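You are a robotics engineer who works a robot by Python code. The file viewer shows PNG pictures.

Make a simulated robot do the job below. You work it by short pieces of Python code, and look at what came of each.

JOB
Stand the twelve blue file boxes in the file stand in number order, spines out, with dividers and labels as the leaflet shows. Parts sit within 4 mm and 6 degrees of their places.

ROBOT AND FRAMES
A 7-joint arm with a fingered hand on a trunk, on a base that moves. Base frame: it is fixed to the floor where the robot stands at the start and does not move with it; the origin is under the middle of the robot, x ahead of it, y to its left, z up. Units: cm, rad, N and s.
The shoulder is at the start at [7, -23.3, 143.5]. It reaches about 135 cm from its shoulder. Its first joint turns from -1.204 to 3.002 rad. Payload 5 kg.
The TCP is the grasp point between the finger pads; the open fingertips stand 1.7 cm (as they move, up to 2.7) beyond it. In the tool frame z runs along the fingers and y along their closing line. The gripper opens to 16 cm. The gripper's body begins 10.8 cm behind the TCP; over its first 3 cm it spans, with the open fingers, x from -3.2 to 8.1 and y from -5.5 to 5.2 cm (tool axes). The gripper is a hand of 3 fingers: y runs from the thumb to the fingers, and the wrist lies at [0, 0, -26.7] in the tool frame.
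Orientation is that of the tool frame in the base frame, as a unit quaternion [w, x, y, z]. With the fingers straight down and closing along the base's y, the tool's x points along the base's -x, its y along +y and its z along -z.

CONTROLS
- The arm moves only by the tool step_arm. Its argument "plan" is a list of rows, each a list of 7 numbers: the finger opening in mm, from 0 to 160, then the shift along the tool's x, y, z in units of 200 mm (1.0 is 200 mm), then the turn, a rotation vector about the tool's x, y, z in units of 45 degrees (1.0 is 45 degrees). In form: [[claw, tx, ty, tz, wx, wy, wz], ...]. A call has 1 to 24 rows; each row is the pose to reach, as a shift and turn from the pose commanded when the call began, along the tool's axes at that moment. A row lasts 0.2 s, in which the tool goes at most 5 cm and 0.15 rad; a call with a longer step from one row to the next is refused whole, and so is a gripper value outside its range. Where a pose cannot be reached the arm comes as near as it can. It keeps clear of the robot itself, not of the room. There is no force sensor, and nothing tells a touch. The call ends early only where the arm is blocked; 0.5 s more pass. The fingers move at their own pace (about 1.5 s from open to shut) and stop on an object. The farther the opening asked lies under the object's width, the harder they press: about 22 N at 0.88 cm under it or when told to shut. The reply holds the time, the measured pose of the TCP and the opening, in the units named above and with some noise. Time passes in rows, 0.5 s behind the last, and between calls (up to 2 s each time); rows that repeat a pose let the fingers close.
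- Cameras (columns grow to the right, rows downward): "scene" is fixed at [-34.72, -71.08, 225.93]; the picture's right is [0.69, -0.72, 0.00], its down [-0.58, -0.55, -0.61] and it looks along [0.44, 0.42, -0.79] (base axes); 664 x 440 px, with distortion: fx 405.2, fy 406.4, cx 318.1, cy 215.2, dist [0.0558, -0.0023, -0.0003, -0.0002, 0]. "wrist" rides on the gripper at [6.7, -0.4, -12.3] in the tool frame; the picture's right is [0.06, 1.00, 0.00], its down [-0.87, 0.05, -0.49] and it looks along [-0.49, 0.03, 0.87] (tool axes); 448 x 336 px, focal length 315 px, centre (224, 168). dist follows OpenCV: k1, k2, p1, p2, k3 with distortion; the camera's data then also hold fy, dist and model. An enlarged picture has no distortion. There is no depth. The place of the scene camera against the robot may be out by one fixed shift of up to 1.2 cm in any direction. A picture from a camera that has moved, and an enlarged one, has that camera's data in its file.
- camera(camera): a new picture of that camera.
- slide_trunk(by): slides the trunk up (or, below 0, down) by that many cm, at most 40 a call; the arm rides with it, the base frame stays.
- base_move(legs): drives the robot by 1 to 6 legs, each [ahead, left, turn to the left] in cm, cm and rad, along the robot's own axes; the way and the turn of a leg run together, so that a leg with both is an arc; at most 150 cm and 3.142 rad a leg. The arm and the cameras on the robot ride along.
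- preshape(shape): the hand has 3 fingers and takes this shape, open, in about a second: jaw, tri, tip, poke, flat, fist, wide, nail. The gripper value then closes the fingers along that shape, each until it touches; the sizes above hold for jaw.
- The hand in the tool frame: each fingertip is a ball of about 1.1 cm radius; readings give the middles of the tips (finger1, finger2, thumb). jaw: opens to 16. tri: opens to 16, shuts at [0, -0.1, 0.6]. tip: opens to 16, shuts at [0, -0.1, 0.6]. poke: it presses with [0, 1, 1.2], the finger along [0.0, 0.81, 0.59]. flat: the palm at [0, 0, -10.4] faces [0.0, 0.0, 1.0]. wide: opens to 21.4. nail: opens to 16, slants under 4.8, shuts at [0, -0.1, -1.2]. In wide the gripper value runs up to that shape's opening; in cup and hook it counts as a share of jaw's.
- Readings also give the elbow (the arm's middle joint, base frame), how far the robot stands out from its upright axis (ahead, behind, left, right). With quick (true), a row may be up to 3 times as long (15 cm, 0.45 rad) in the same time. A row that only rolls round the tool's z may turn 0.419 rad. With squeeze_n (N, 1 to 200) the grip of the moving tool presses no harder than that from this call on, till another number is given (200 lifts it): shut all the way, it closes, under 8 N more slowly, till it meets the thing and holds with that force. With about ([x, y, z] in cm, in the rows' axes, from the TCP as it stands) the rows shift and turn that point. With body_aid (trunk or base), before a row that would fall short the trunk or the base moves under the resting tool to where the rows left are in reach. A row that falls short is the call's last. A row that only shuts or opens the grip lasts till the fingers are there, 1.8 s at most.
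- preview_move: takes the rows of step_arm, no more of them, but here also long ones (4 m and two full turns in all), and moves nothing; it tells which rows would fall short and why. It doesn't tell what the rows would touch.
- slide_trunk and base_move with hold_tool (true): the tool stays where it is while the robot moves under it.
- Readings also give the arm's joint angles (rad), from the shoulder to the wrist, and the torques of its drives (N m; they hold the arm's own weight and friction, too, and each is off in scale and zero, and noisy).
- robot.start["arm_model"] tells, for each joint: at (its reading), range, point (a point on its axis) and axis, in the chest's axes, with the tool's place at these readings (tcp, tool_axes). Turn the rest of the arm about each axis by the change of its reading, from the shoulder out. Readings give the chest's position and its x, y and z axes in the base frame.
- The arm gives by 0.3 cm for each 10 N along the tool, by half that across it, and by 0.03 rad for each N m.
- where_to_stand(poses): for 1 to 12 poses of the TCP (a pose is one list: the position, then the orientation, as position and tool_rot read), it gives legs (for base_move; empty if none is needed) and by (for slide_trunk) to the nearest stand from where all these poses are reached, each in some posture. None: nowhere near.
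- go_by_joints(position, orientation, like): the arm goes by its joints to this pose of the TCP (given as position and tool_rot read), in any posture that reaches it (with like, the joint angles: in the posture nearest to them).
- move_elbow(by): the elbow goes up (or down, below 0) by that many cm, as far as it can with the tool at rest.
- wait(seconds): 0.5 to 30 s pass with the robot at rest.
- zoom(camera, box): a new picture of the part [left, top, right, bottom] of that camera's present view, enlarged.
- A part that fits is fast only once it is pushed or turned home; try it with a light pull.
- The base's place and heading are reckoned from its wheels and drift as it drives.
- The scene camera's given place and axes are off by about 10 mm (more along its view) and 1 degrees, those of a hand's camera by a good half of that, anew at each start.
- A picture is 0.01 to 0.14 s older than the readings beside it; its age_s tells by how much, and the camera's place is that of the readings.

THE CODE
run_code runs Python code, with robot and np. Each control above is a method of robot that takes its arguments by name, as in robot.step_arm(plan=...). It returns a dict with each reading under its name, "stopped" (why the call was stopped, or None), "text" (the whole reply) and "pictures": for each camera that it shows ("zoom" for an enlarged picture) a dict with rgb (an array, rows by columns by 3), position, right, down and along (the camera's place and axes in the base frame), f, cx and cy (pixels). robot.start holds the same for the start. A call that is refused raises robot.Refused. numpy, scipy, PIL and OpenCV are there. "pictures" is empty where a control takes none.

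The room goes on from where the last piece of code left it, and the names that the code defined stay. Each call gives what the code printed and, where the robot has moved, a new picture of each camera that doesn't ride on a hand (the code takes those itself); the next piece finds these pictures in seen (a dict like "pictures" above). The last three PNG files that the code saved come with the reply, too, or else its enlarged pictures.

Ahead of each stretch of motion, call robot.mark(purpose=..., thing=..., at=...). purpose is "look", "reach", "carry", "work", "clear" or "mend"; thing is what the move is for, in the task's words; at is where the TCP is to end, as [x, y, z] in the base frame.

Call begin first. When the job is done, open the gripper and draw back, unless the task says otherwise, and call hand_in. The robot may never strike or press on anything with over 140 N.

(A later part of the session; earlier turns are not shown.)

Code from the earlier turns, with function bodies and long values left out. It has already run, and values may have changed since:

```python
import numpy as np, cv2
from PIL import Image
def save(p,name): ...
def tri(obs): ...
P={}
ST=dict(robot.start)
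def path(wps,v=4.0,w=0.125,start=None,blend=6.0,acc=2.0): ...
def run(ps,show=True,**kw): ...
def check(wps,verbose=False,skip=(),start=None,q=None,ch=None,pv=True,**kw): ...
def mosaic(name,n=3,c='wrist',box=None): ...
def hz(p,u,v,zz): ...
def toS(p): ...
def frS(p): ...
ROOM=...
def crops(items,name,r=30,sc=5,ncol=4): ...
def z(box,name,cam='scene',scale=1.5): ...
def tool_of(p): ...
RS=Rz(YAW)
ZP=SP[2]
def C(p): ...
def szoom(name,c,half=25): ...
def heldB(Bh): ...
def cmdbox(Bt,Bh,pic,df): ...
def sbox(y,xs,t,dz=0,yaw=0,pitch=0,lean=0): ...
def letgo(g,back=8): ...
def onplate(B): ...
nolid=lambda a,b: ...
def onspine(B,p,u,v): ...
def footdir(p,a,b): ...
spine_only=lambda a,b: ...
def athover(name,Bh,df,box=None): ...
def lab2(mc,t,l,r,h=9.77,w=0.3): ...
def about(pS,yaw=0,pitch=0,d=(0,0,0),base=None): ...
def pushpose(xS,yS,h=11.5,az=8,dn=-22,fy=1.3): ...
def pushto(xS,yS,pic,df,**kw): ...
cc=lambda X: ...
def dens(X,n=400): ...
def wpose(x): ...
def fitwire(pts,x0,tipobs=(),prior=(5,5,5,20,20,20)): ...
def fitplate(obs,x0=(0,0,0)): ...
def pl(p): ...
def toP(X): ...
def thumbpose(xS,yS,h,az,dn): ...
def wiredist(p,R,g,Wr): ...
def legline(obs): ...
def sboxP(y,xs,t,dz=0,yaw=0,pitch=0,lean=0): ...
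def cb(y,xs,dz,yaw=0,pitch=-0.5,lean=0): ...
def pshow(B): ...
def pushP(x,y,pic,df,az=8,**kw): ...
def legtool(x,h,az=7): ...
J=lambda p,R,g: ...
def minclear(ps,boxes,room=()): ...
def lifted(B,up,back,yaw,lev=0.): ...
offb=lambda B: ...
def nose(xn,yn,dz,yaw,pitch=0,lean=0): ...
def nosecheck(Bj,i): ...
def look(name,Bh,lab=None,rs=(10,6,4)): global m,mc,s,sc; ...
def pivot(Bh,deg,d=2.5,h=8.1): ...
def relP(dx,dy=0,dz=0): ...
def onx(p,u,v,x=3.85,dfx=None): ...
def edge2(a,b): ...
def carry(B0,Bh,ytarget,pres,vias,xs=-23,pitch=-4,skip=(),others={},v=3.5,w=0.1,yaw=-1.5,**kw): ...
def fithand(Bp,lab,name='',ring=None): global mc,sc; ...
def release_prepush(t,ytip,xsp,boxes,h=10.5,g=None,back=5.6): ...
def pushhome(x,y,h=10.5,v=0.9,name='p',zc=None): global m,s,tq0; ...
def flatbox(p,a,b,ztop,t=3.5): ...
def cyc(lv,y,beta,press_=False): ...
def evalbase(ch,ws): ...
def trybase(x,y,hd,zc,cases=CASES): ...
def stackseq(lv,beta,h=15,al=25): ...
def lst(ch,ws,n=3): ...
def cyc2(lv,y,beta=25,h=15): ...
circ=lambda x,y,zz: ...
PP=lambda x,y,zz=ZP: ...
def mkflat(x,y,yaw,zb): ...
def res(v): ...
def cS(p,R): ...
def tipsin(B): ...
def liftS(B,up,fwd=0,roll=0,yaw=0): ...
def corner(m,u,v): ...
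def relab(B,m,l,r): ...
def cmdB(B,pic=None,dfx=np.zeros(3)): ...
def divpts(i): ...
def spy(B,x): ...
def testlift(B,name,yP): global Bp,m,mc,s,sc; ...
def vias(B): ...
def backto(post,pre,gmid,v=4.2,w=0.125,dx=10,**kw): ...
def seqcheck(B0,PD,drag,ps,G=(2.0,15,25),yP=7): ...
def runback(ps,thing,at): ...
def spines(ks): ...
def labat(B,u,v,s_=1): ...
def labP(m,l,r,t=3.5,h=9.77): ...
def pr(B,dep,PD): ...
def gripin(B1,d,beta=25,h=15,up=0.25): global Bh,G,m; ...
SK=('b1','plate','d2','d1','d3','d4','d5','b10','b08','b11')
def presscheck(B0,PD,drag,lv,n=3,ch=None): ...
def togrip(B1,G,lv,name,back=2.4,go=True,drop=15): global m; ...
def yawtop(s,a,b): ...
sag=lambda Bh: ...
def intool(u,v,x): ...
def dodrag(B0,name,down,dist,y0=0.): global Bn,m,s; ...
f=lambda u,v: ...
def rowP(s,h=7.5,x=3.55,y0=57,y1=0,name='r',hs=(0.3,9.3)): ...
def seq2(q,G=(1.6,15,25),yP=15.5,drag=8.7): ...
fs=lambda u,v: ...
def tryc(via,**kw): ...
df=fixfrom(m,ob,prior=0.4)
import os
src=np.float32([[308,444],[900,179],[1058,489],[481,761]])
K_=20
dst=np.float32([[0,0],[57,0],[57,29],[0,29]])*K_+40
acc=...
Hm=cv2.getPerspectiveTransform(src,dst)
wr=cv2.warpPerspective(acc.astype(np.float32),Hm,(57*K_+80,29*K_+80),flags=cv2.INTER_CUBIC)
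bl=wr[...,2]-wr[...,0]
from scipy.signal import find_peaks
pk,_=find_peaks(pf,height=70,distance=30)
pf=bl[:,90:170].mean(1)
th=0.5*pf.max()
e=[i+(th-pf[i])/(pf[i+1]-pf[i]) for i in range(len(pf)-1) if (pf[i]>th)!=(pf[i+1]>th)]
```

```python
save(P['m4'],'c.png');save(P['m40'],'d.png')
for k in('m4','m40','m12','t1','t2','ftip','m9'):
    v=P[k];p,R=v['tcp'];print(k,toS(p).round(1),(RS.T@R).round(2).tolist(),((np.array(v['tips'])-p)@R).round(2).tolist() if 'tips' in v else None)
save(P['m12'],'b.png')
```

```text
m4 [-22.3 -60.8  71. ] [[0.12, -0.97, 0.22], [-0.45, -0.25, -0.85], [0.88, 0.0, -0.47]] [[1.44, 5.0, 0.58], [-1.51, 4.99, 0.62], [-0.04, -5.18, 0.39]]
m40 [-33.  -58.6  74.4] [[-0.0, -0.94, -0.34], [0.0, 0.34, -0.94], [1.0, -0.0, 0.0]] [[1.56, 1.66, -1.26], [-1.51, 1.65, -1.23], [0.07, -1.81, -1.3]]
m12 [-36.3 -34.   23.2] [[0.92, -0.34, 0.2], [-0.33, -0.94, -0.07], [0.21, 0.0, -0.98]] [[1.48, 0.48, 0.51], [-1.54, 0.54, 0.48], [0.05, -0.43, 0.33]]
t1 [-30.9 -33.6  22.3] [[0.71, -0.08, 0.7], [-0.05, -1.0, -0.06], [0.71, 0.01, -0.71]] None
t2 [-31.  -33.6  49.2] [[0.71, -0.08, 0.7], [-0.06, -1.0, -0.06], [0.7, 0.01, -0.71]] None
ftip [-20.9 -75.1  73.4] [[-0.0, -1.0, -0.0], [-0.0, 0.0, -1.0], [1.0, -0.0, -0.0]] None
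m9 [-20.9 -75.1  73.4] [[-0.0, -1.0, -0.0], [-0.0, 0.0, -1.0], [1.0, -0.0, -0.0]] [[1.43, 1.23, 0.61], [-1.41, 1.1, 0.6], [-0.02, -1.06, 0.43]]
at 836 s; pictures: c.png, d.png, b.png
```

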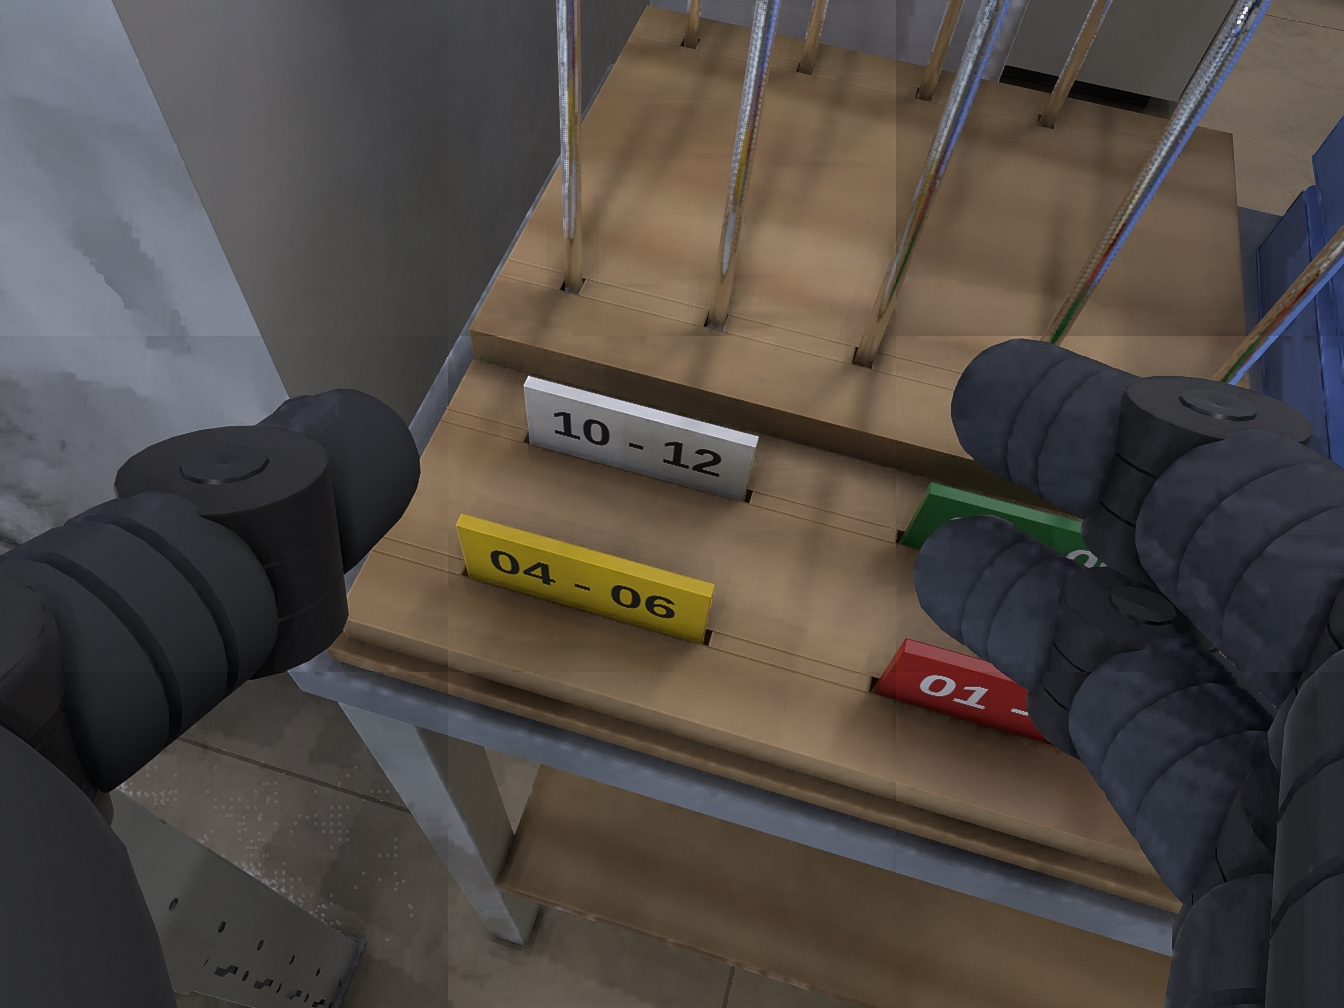

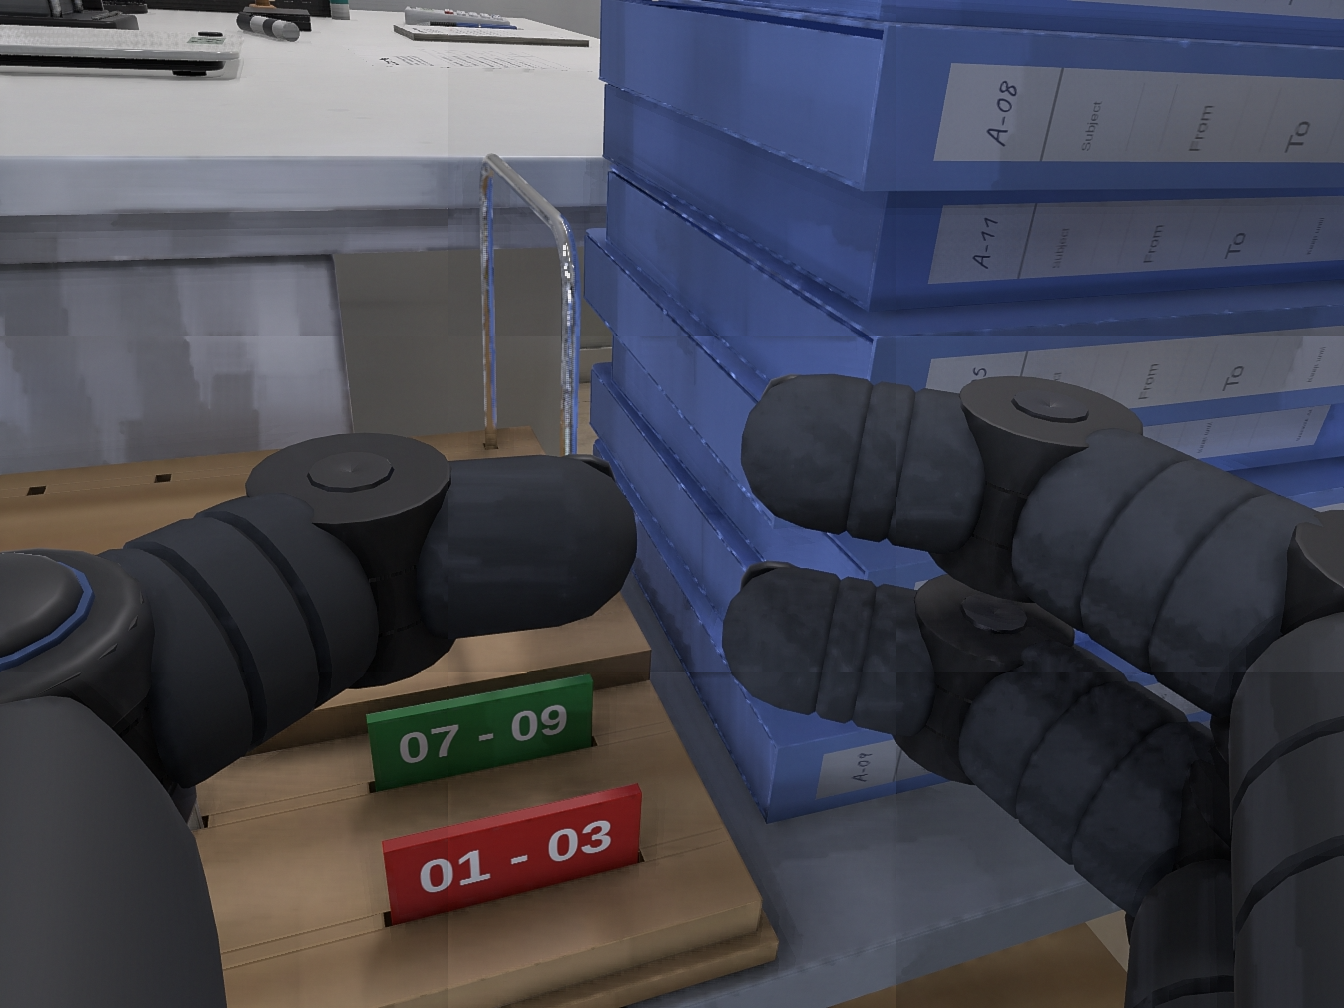

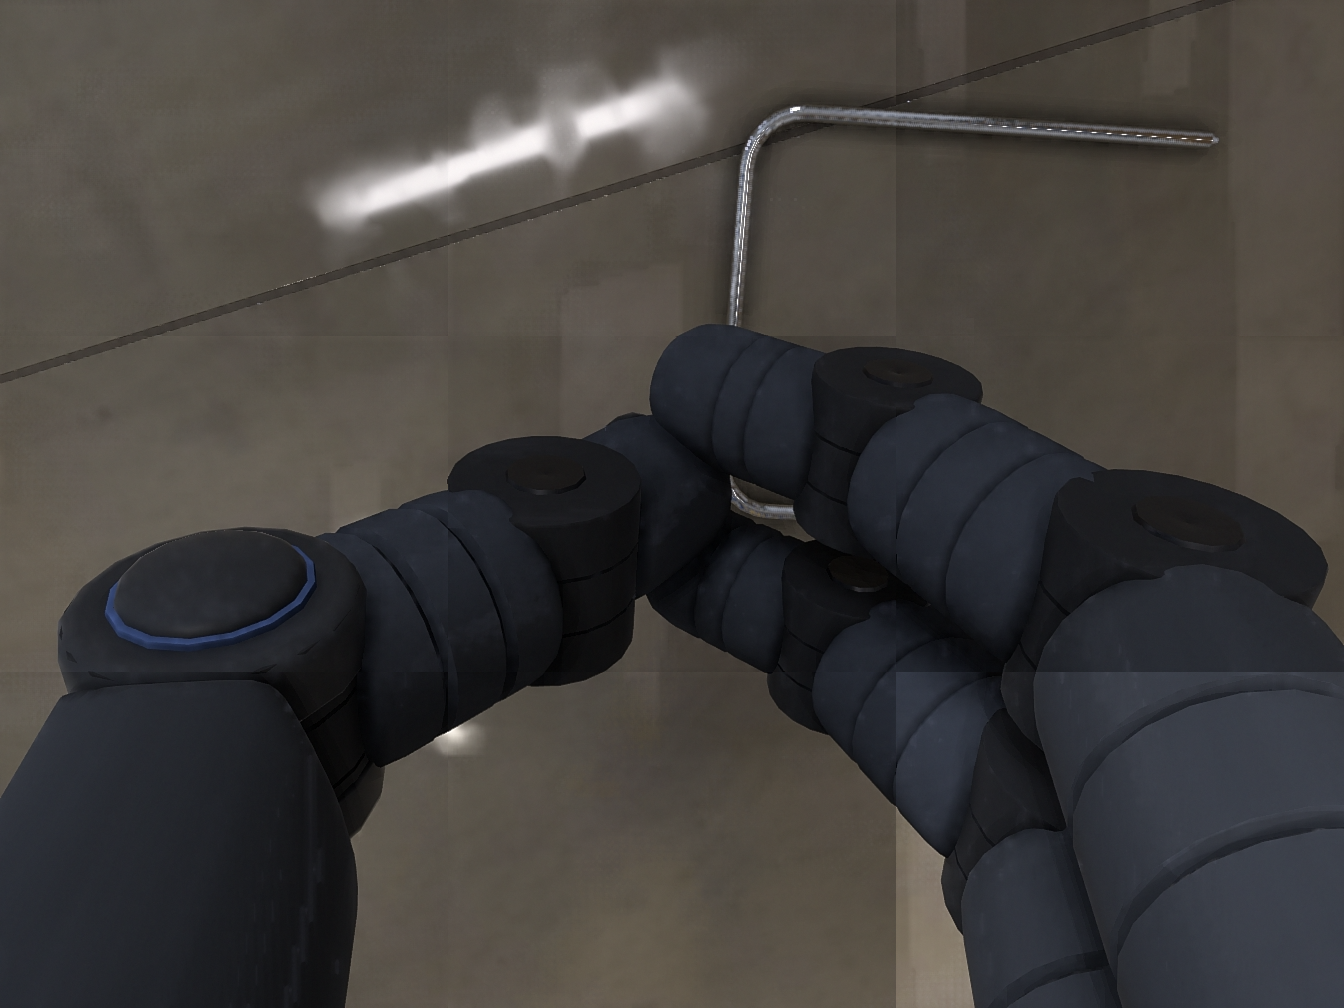

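```python
BX={8:sboxP(19.45,3.6,3.5),9:sboxP(15.85,3.6,3.5),10:sboxP(11.43,3.45,3.5),11:sboxP(7.76,3.6,3.5),12:sboxP(3.98,3.6,3.5)}
w=[relP(-1.3,0,0.0)+(4,),relP(-1.3,7.55,0.0)+(4,),relP(-0.6,7.55,0.0)+(4,)]
ps,qe,ok=check(w,v=2.0,blend=0.3,skip=SK)
minclear([(p+df,R,g_) for p,R,g_ in ps[1:-1]],BX,('mid','plate'))
w2=[relP(-0.05,7.5,0.0)+(4,),relP(-0.05,6.8,0.0)+(4,)]
ps2=path(w2,v=0.3,blend=0.05,start=ps[-1][:2])
robot.mark(purpose='reach',thing='file box A-10',at=list(map(float,w[-1][0])))
if ok:
    run(ps,show=False);robot.mark(purpose='work',thing='file box A-10',at=list(map(float,w2[-1][0])));run(ps2,show=False)
    print(ST['fingertips'])
    m=mosaic('a');s=szoom('zA',frS([5,10,ZP+6]),36)
    pT,RT_=tool_of(m);print([toP(pT+df+RT_@np.array(t)) for t in ST['fingertips']])
    Image.fromarray(rowP(s,y0=40,y1=-2)).resize((1260,405),Image.BICUBIC).save('r.png')
```

```text
rows 7 min self 18.1 margin 0.87 err 0.000 clr 9 mid 14 qend [ 0.45  0.72  0.13  1.28  0.18 -0.3   2.06]
every row is in reach
{8: (3.4, 4, 16), 9: (1.6, 4, 16), 10: (0.6, 4, 8), 11: (1.0, 1, 8), 12: (1.0, 0, 8), 'mid': (1.9, 4, 12), 'plate': (1.1, 0, 10)}
[[1.54, 1.26, 0.65], [-1.5, 0.91, 0.5], [0.0, -1.34, 0.48]]
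[array([ 2.17, 10.67, 97.74]), array([ 2.34, 11.07, 94.7 ]), array([ 1.68, 13.23, 96.19])]
at 840 s; pictures: scene, a.png, zA.png, r.png
```

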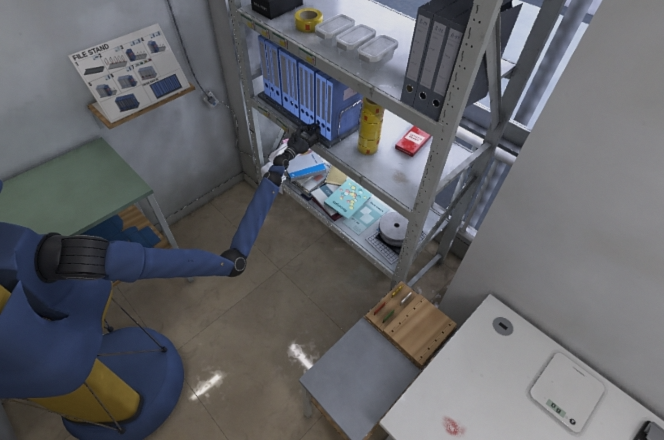

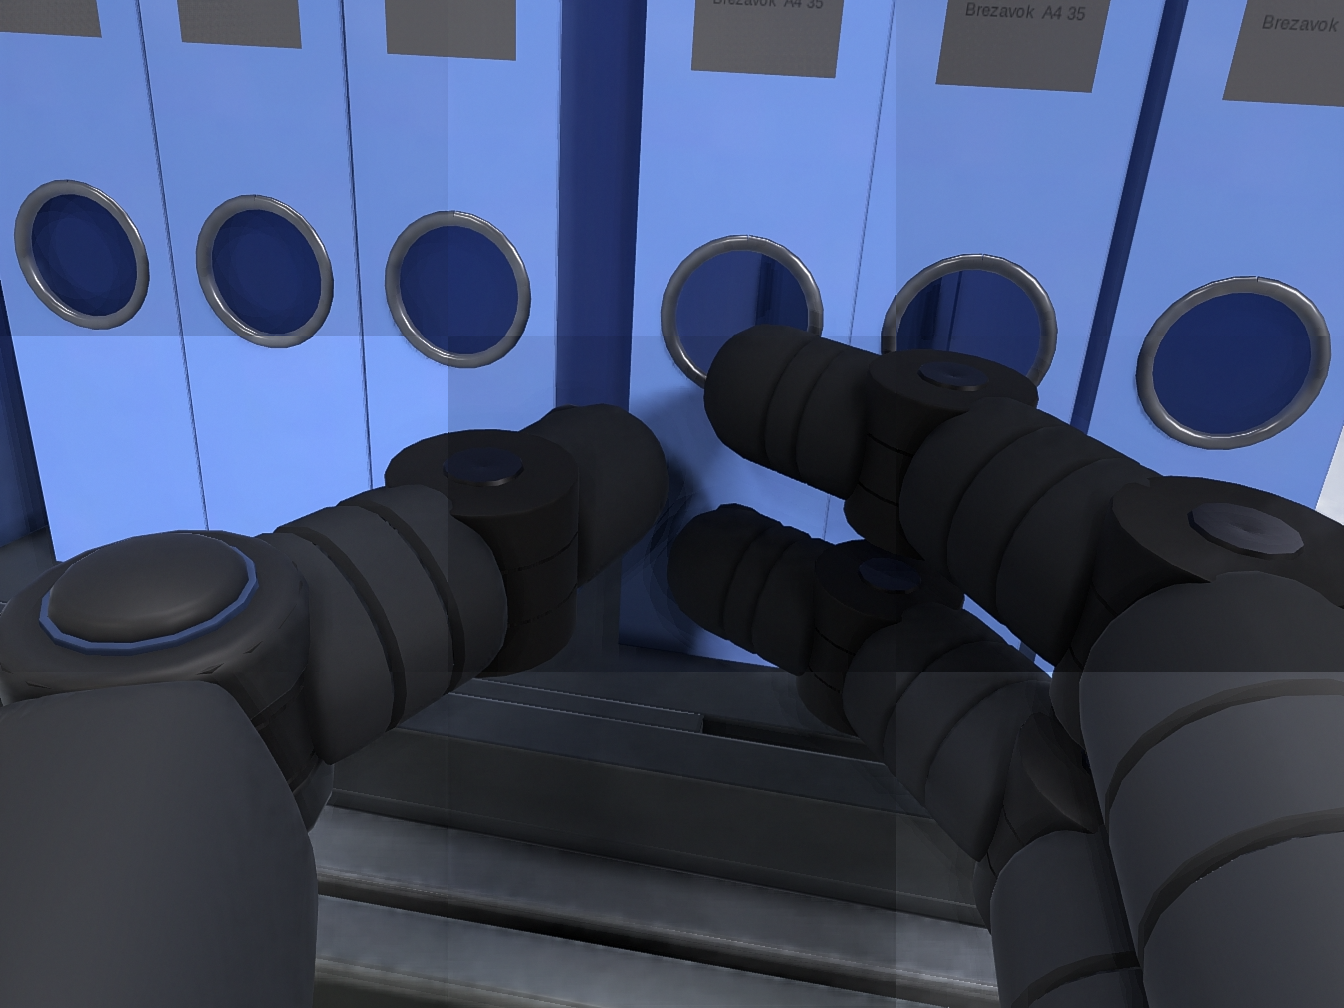

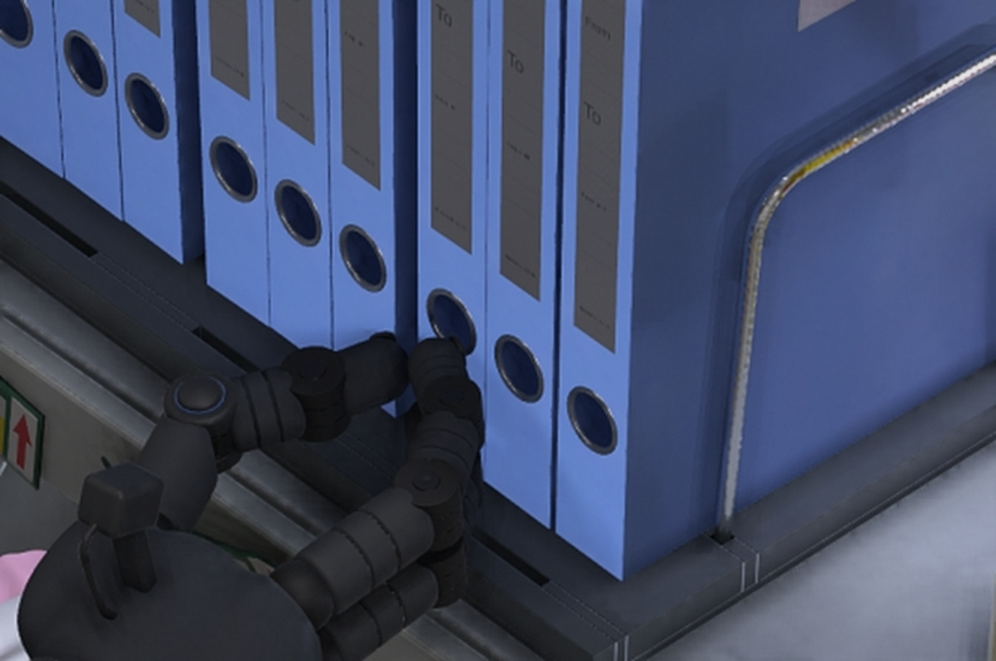

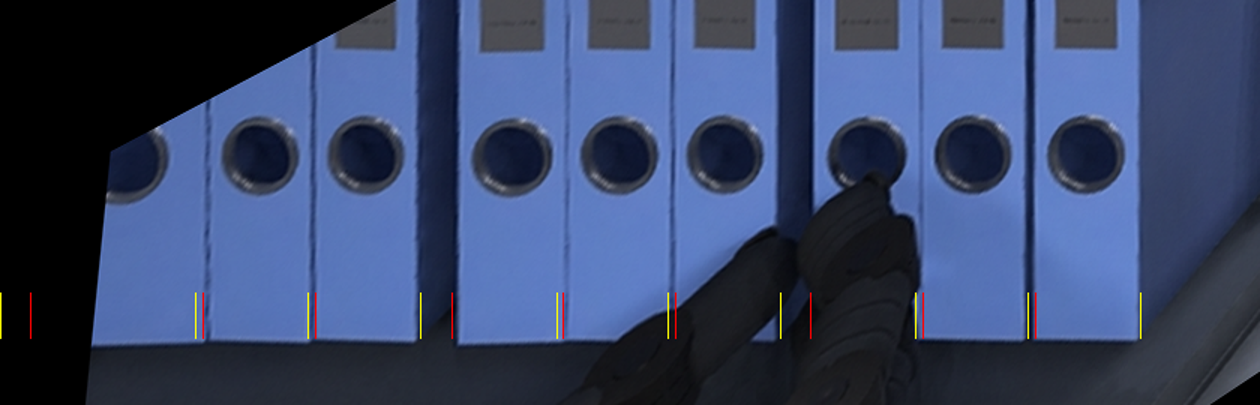

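```python
BX={i+1:sboxP(y,3.58,5.5 if i in(0,2,3) else 3.5) for i,y in enumerate([52.55,47.55,43.0,36.0,31.5,28.0,23.03,19.45,15.87,11.1,7.58,3.8])}
w=[relP(-1.8,0,0.2)+(4,),relP(-2.2,20,0.3)+(4,),relP(-1.5,40.3,0.2)+(4,)]
ps,qe,ok=check(w,v=3.6,blend=0.5,skip=SK,verbose=True)
c=minclear([(p+df,R,g_) for p,R,g_ in ps[1:]],{k:BX[k] for k in(1,2,3,4,9,10)},('mid','plate','postL'))
wc=relP(0,40.3,0.2);minclear([(wc[0]+df,wc[1],4)],{1:BX[1]},('mid','plate','postL'))
print(ROOM['green'],ROOM['ledge'])
```

```text
0 [82. 35. 96.] [ 0.44  0.72  0.15  1.29  0.17 -0.3   2.06] e 0.00 self 18.1 elb [ 8. 16. 79.] clr 10 mid 14
3 [82. 44. 96.] [ 0.53  0.65  0.06  1.28  0.25 -0.33  1.98] e 0.00 self 16.9 elb [ 9. 22. 78.] clr 11 mid 14
6 [83. 54. 96.] [ 0.66  0.55 -0.05  1.18  0.34 -0.32  1.9 ] e 0.00 self 15.5 elb [11. 30. 80.] clr 10 mid 14
9 [84. 65. 96.] [ 0.81  0.44 -0.14  0.99  0.42 -0.25  1.84] e 0.00 self 14.3 elb [13. 39. 83.] clr 10 mid 14
12 [86. 74. 96.] [ 0.97  0.33 -0.2   0.73  0.48 -0.14  1.82] e 0.00 self 13.4 elb [14. 48. 88.] clr 9 mid 14
13 [86. 75. 96.] [ 0.99  0.32 -0.2   0.7   0.48 -0.13  1.82] e 0.00 self 13.4 elb [14. 49. 89.] clr 9 mid 14
rows 14 min self 13.4 margin 0.67 err 0.000 clr 9 mid 14 qend [ 0.99  0.32 -0.2   0.7   0.48 -0.13  1.82]
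every row is in reach
{1: (1.2, 12, 8), 2: (1.4, 10, 8), 3: (1.5, 9, 8), 4: (1.7, 7, 8), 9: (1.6, 1, 8), 10: (1.6, 0, 8), 'mid': (2.1, 9, 12), 'plate': (1.1, 11, 11), 'postL': (2.2, 12, 20)}
{1: (-0.3, 0, 8), 'mid': (1.9, 0, 13), 'plate': (0.7, 0, 12), 'postL': (1.8, 0, 20)}
([-200, 42.5, 0], [-72.5, 110, 82]) ([-85, 75, 85], [-15, 110, 140])
at 840 s; pictures: scene
```

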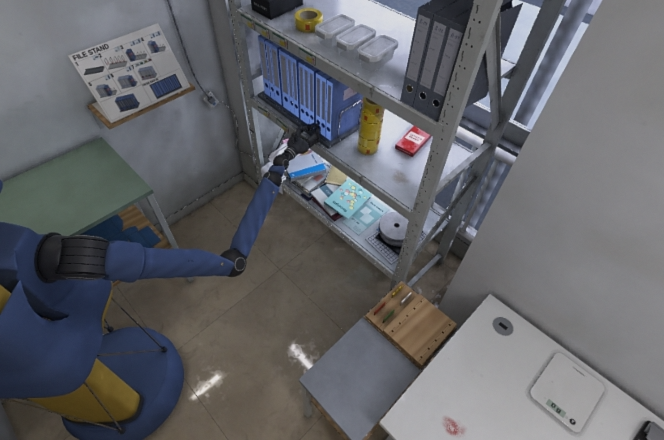

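```python
robot.mark(purpose='reach',thing='file box A-01',at=list(map(float,w[-1][0])))
if ok and c>0.8:
    run(ps);m=mosaic('a');s=szoom('zA',frS([5,46,ZP+6]),36);P['slot1']=m
    pT,RT_=tool_of(m);print([toP(pT+df+RT_@np.array(t)) for t in ST['fingertips']])
    Image.fromarray(rowP(s,y0=60,y1=18)).resize((1260,405),Image.BICUBIC).save('r.png')
```

```text
t 843.2 pos [85.53 75.12 96.23] err [-0.1  -0.02  0.24] [ 0.12  0.01 -0.14] open 0.47 elbow [13.8, 48.62, 88.19] q [ 0.97  0.32 -0.19  0.76  0.49 -0.15  1.8 ]
[array([ 0.77, 50.97, 97.97]), array([ 1.09, 51.13, 94.94]), array([ 0.29, 53.53, 96.43])]
at 843 s; pictures: scene, a.png, zA.png, r.png
```

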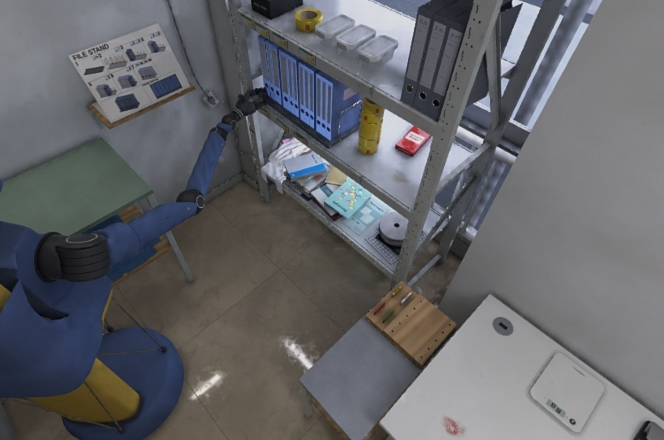

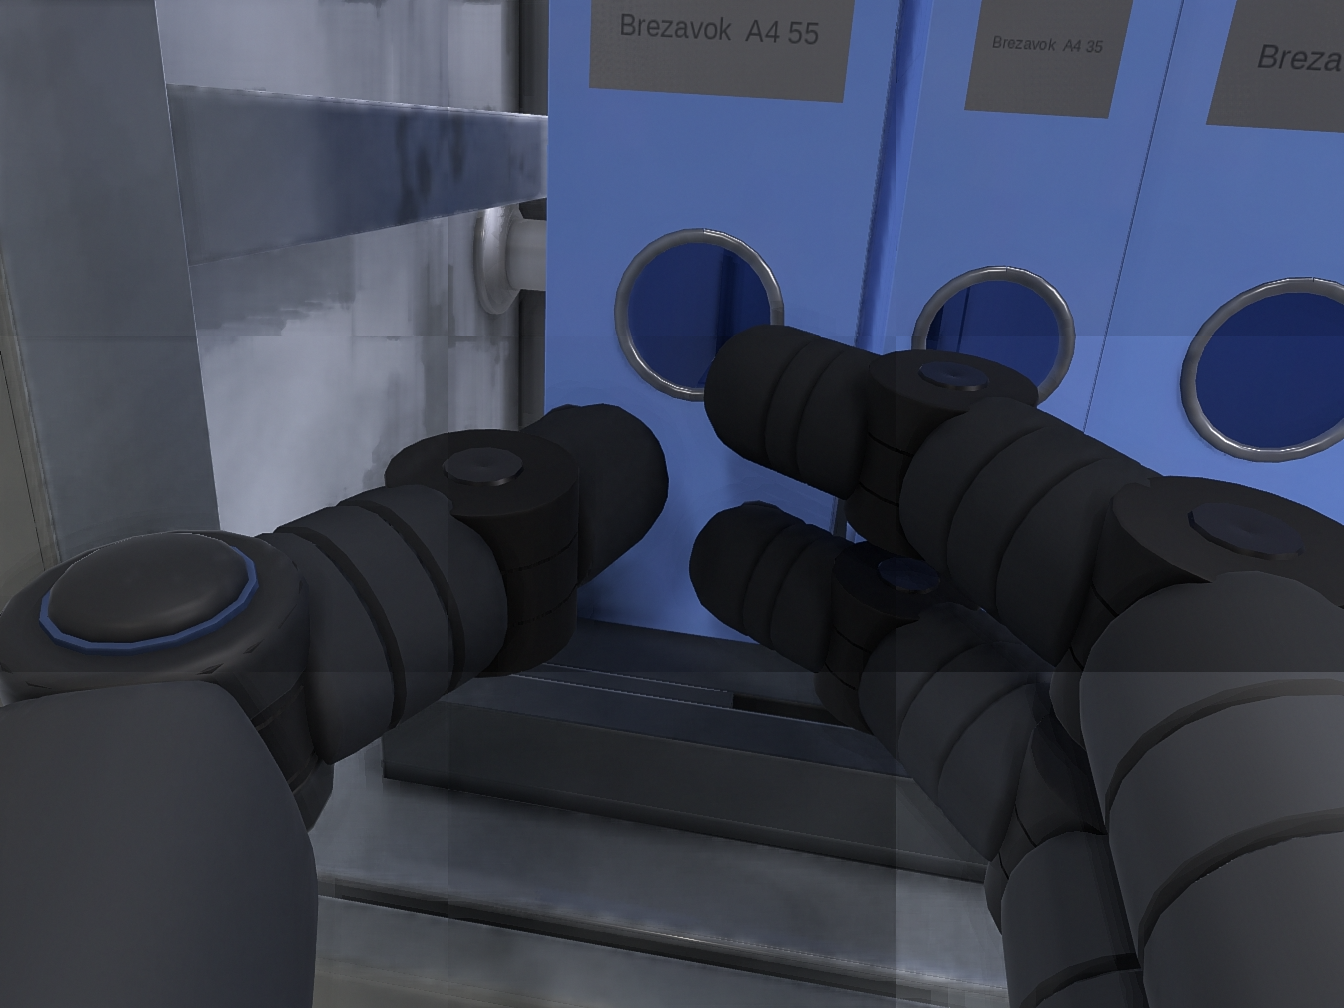

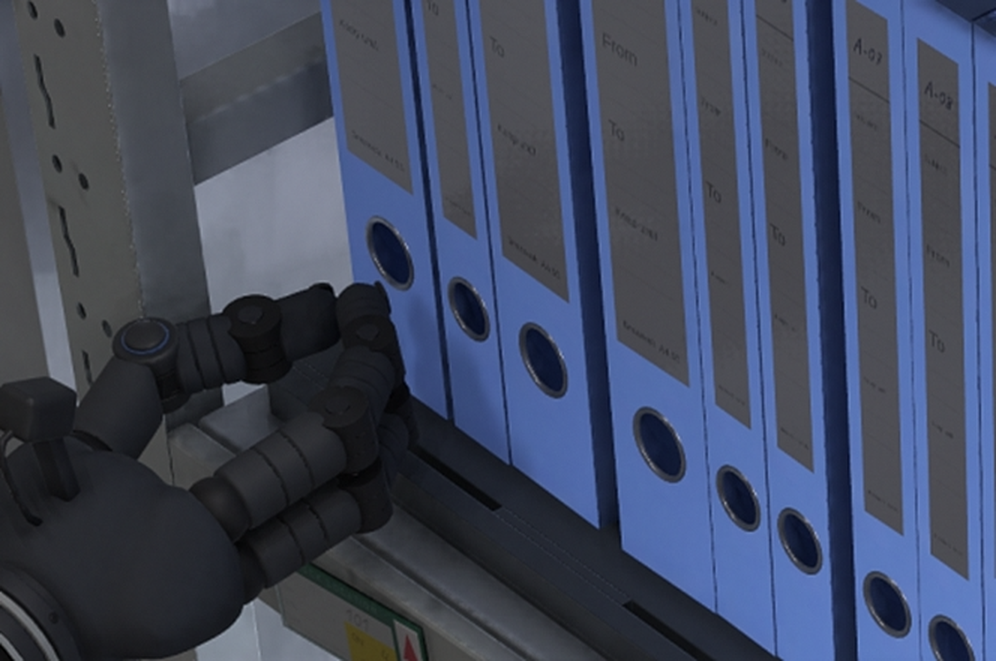

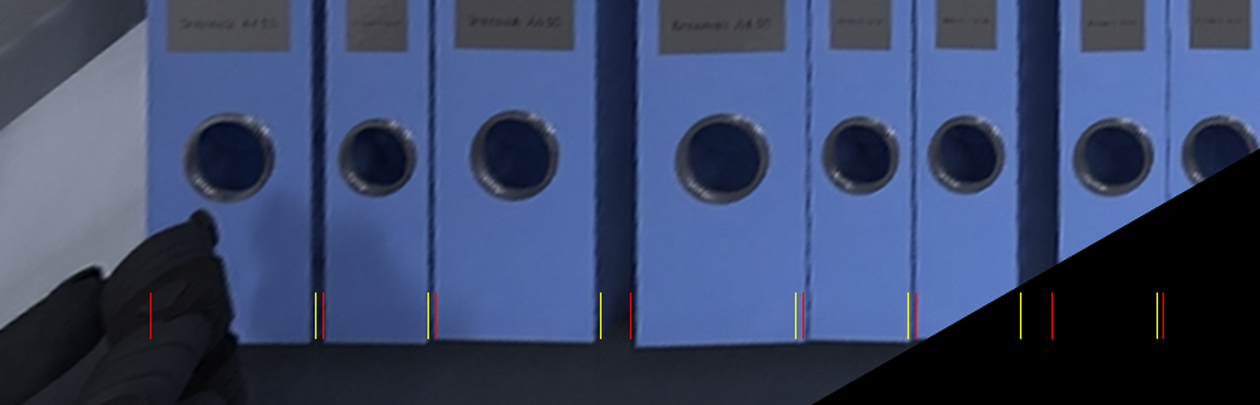

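```python
r_=labP(m,(590,87),(842,102),t=5.5);print(r_,labP(m,(965,110),(1108,118)))
print('slot1 L',toP(hz(m,733,708,ZP-df[2]+r_[0][2])+df))
dx=r_[0][0]-0.17-1.1-1.09+0.25;print(dx)
w2=[relP(dx,0.1,-0.1)+(4,),relP(dx,-0.55,-0.1)+(4,)]
robot.mark(purpose='work',thing='file box A-01',at=list(map(float,w2[-1][0])))
if 1.2<dx<1.9:
    run(path(w2,v=0.45,blend=0.05),show=False);print(ST['fingertips'])
    m=mosaic('a');s=szoom('zA',frS([5,46,ZP+6]),36)
    Image.fromarray(rowP(s,y0=60,y1=18)).resize((1260,405),Image.BICUBIC).save('r.png')
```

```text
(array([ 3.52, 52.66,  0.22]), array([ 0. , -0.4, -0. ,  0.5,  1.5])) (array([ 3.6 , 47.65,  0.24]), array([-0. ,  0.1,  0. ,  0.1,  1.6]))
slot1 L [ 1.02 51.14 92.19]
1.41
[[1.54, 1.26, 0.65], [-1.53, 0.92, 0.48], [0.0, -1.34, 0.48]]
at 845 s; pictures: scene, a.png, zA.png, r.png
```

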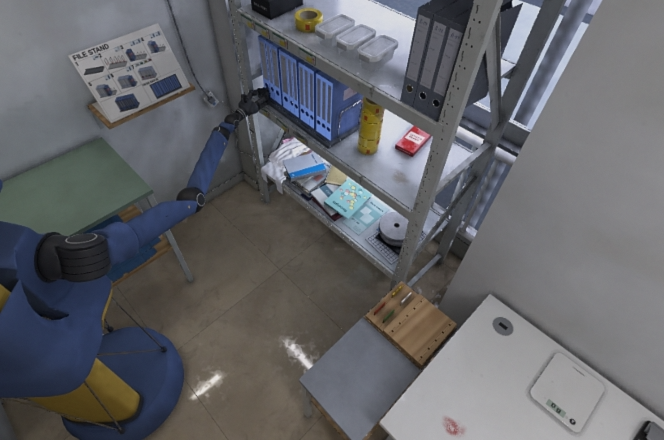

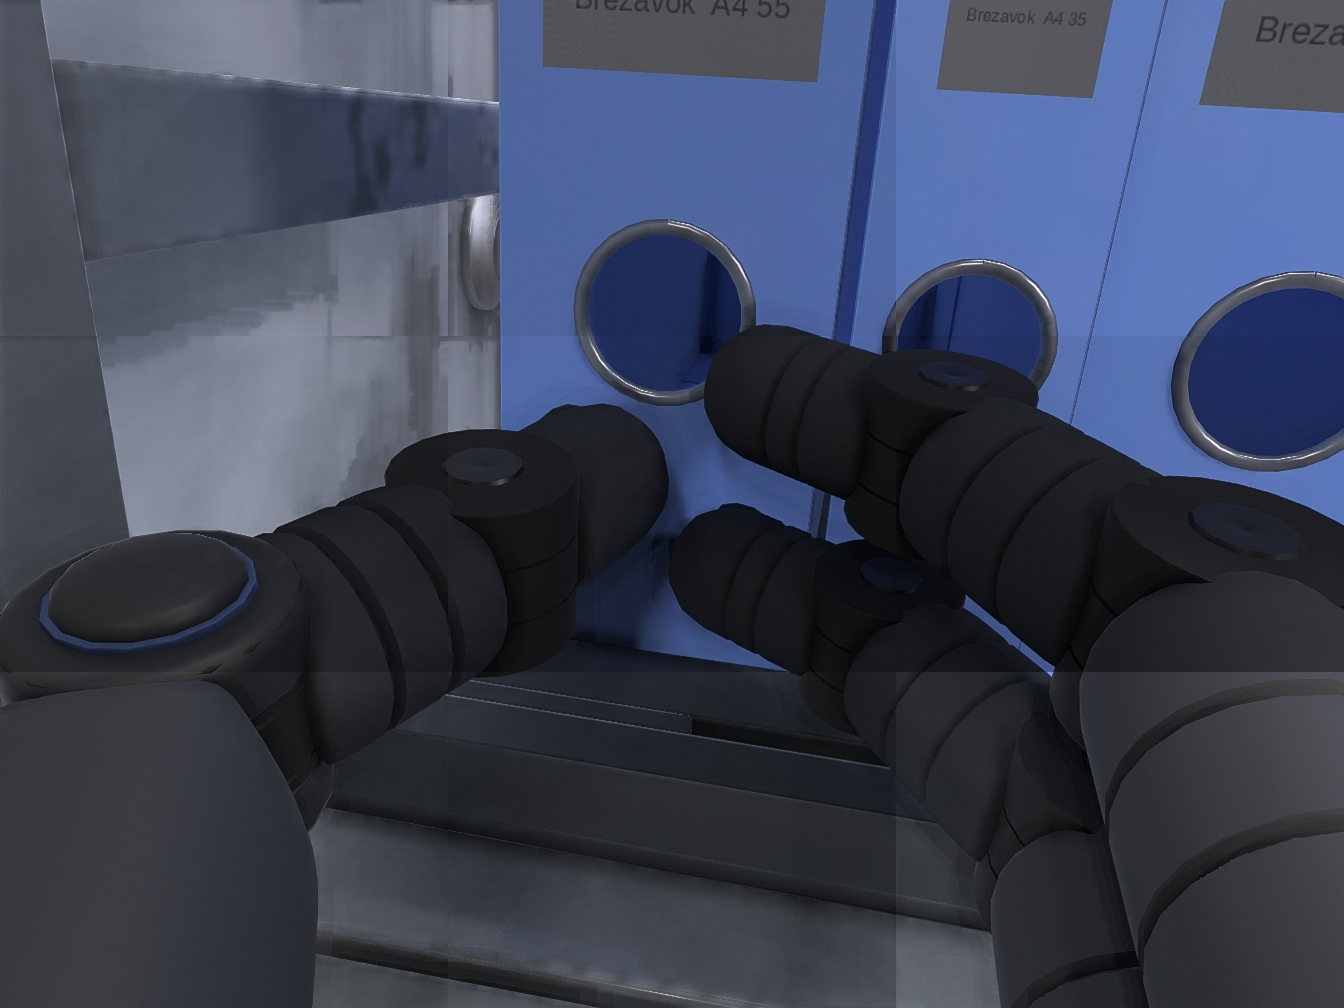

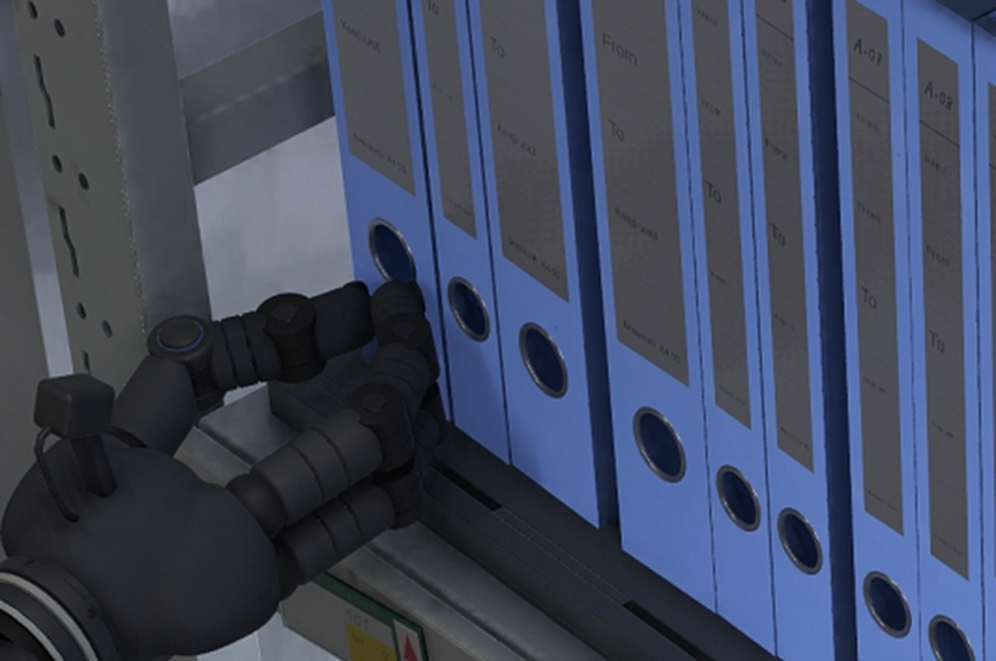

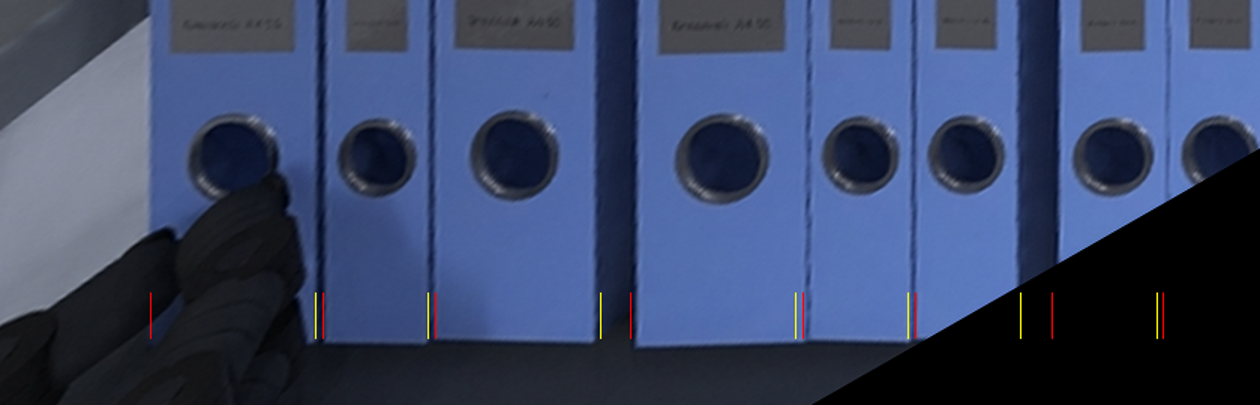

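```python
p,R=relP(0,-0.2,0)
run(path([(p,R,4.)],v=0.25),show=False)
m=mosaic('a');s=szoom('zA',frS([5,46,ZP+6]),36)
Image.fromarray(rowP(s,y0=60,y1=18)).resize((1260,405),Image.BICUBIC).save('r.png')
# label size from the earlier close pictures
m4=P['m4'];m40=P['m40']
print('old flags',m4.get('old'),m40.get('old'))
crops([(m40,384,843),(m40,640,789),(m40,641,861),(m40,391,924),(m40,368,718),(m40,592,679),(m40,593,745),(m40,377,791),(m4,457,526),(m4,712,593),(m4,705,643),(m4,467,575)],'c',r=22,sc=6)
```

```text
old flags True None
at 846 s; pictures: scene, zA.png, r.png, c.png
```

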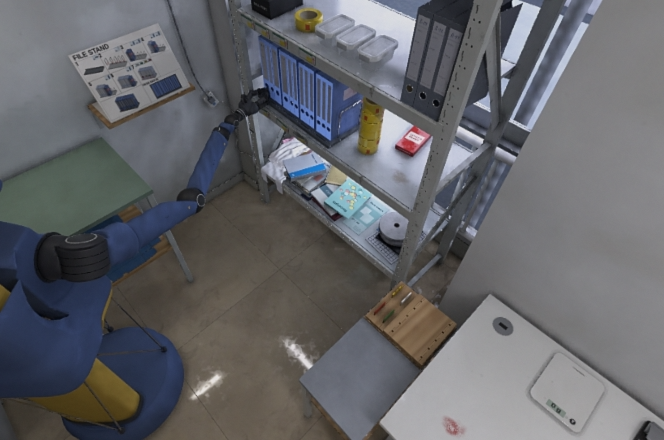

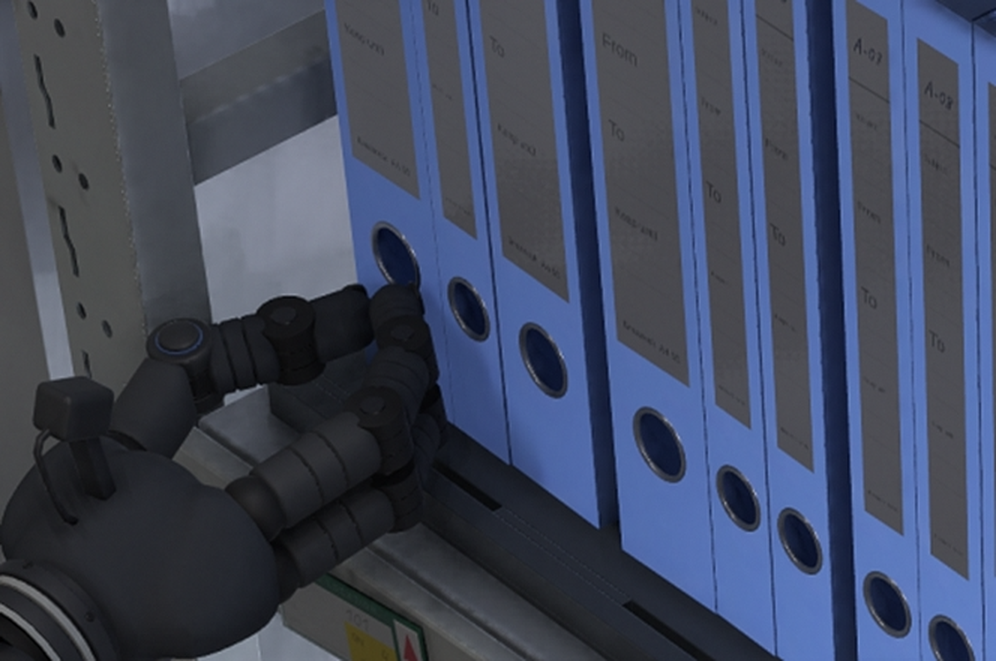

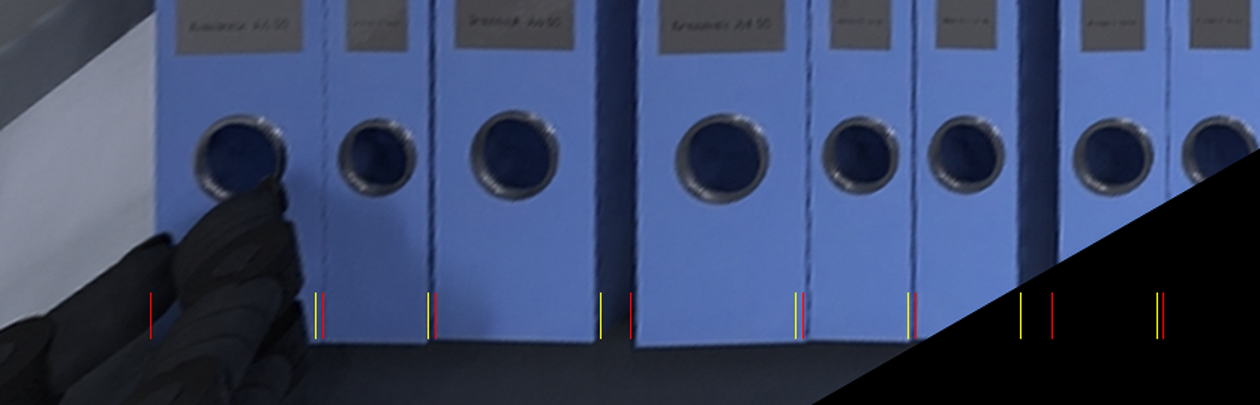

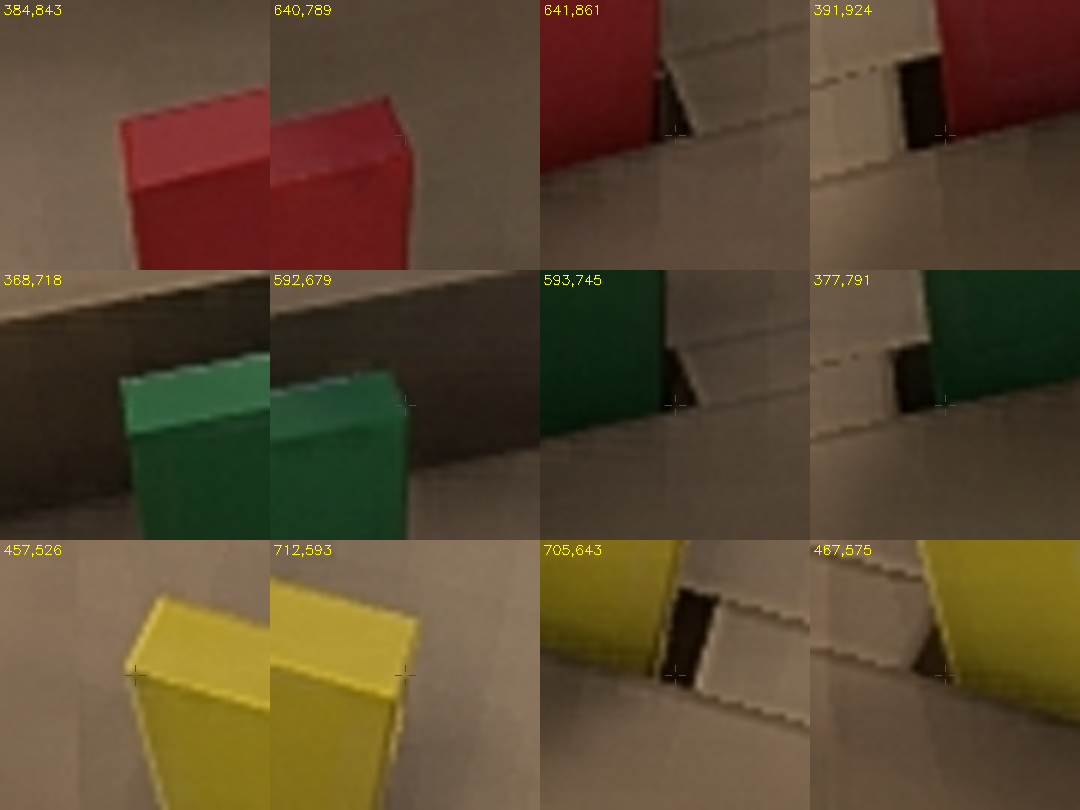

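```python
sL=P['zL'] if 0 else z([362,278,426,330],'zL',scale=2)
crops([(sL,*x) for x in[(336,576),(346,584),(513,404),(522,412),(319,626),(329,636),(486,706),(497,715),(662,533),(670,541),(465,758),(476,768),(636,283),(646,292),(804,119),(814,127),(783,408),(794,417),(951,242),(962,250)]],'c',r=14,sc=8,ncol=5)
cs=C(sL);cw=C(m40)
for nm,a_,b_ in[('red top front right',(641,791.7),(336,576)),('back right',(637.3,783),(346,584)),('front left',(383.3,852),(513,404)),('back left',(381.8,840.7),(522,412)),('slot front right',(645.5,861),(319,626)),('slot back right',(639,848),(329,636))]:
    X,e=tri([(cw,*a_),(cs,*b_)]);print(nm,toS(X),e)
```

```text
red top front right [-35.17 -65.12  60.96] [0.01, 0.01]
back right [-35.16 -65.45  60.98] [0.0, 0.0]
front left [-28.17 -65.11  60.91] [0.03, 0.03]
back left [-28.18 -65.43  60.96] [0.05, 0.05]
slot front right [-35.37 -65.04  58.14] [0.05, 0.05]
slot back right [-35.36 -65.45  58.21] [0.01, 0.01]
at 846 s; pictures: zL.png, c.png
```

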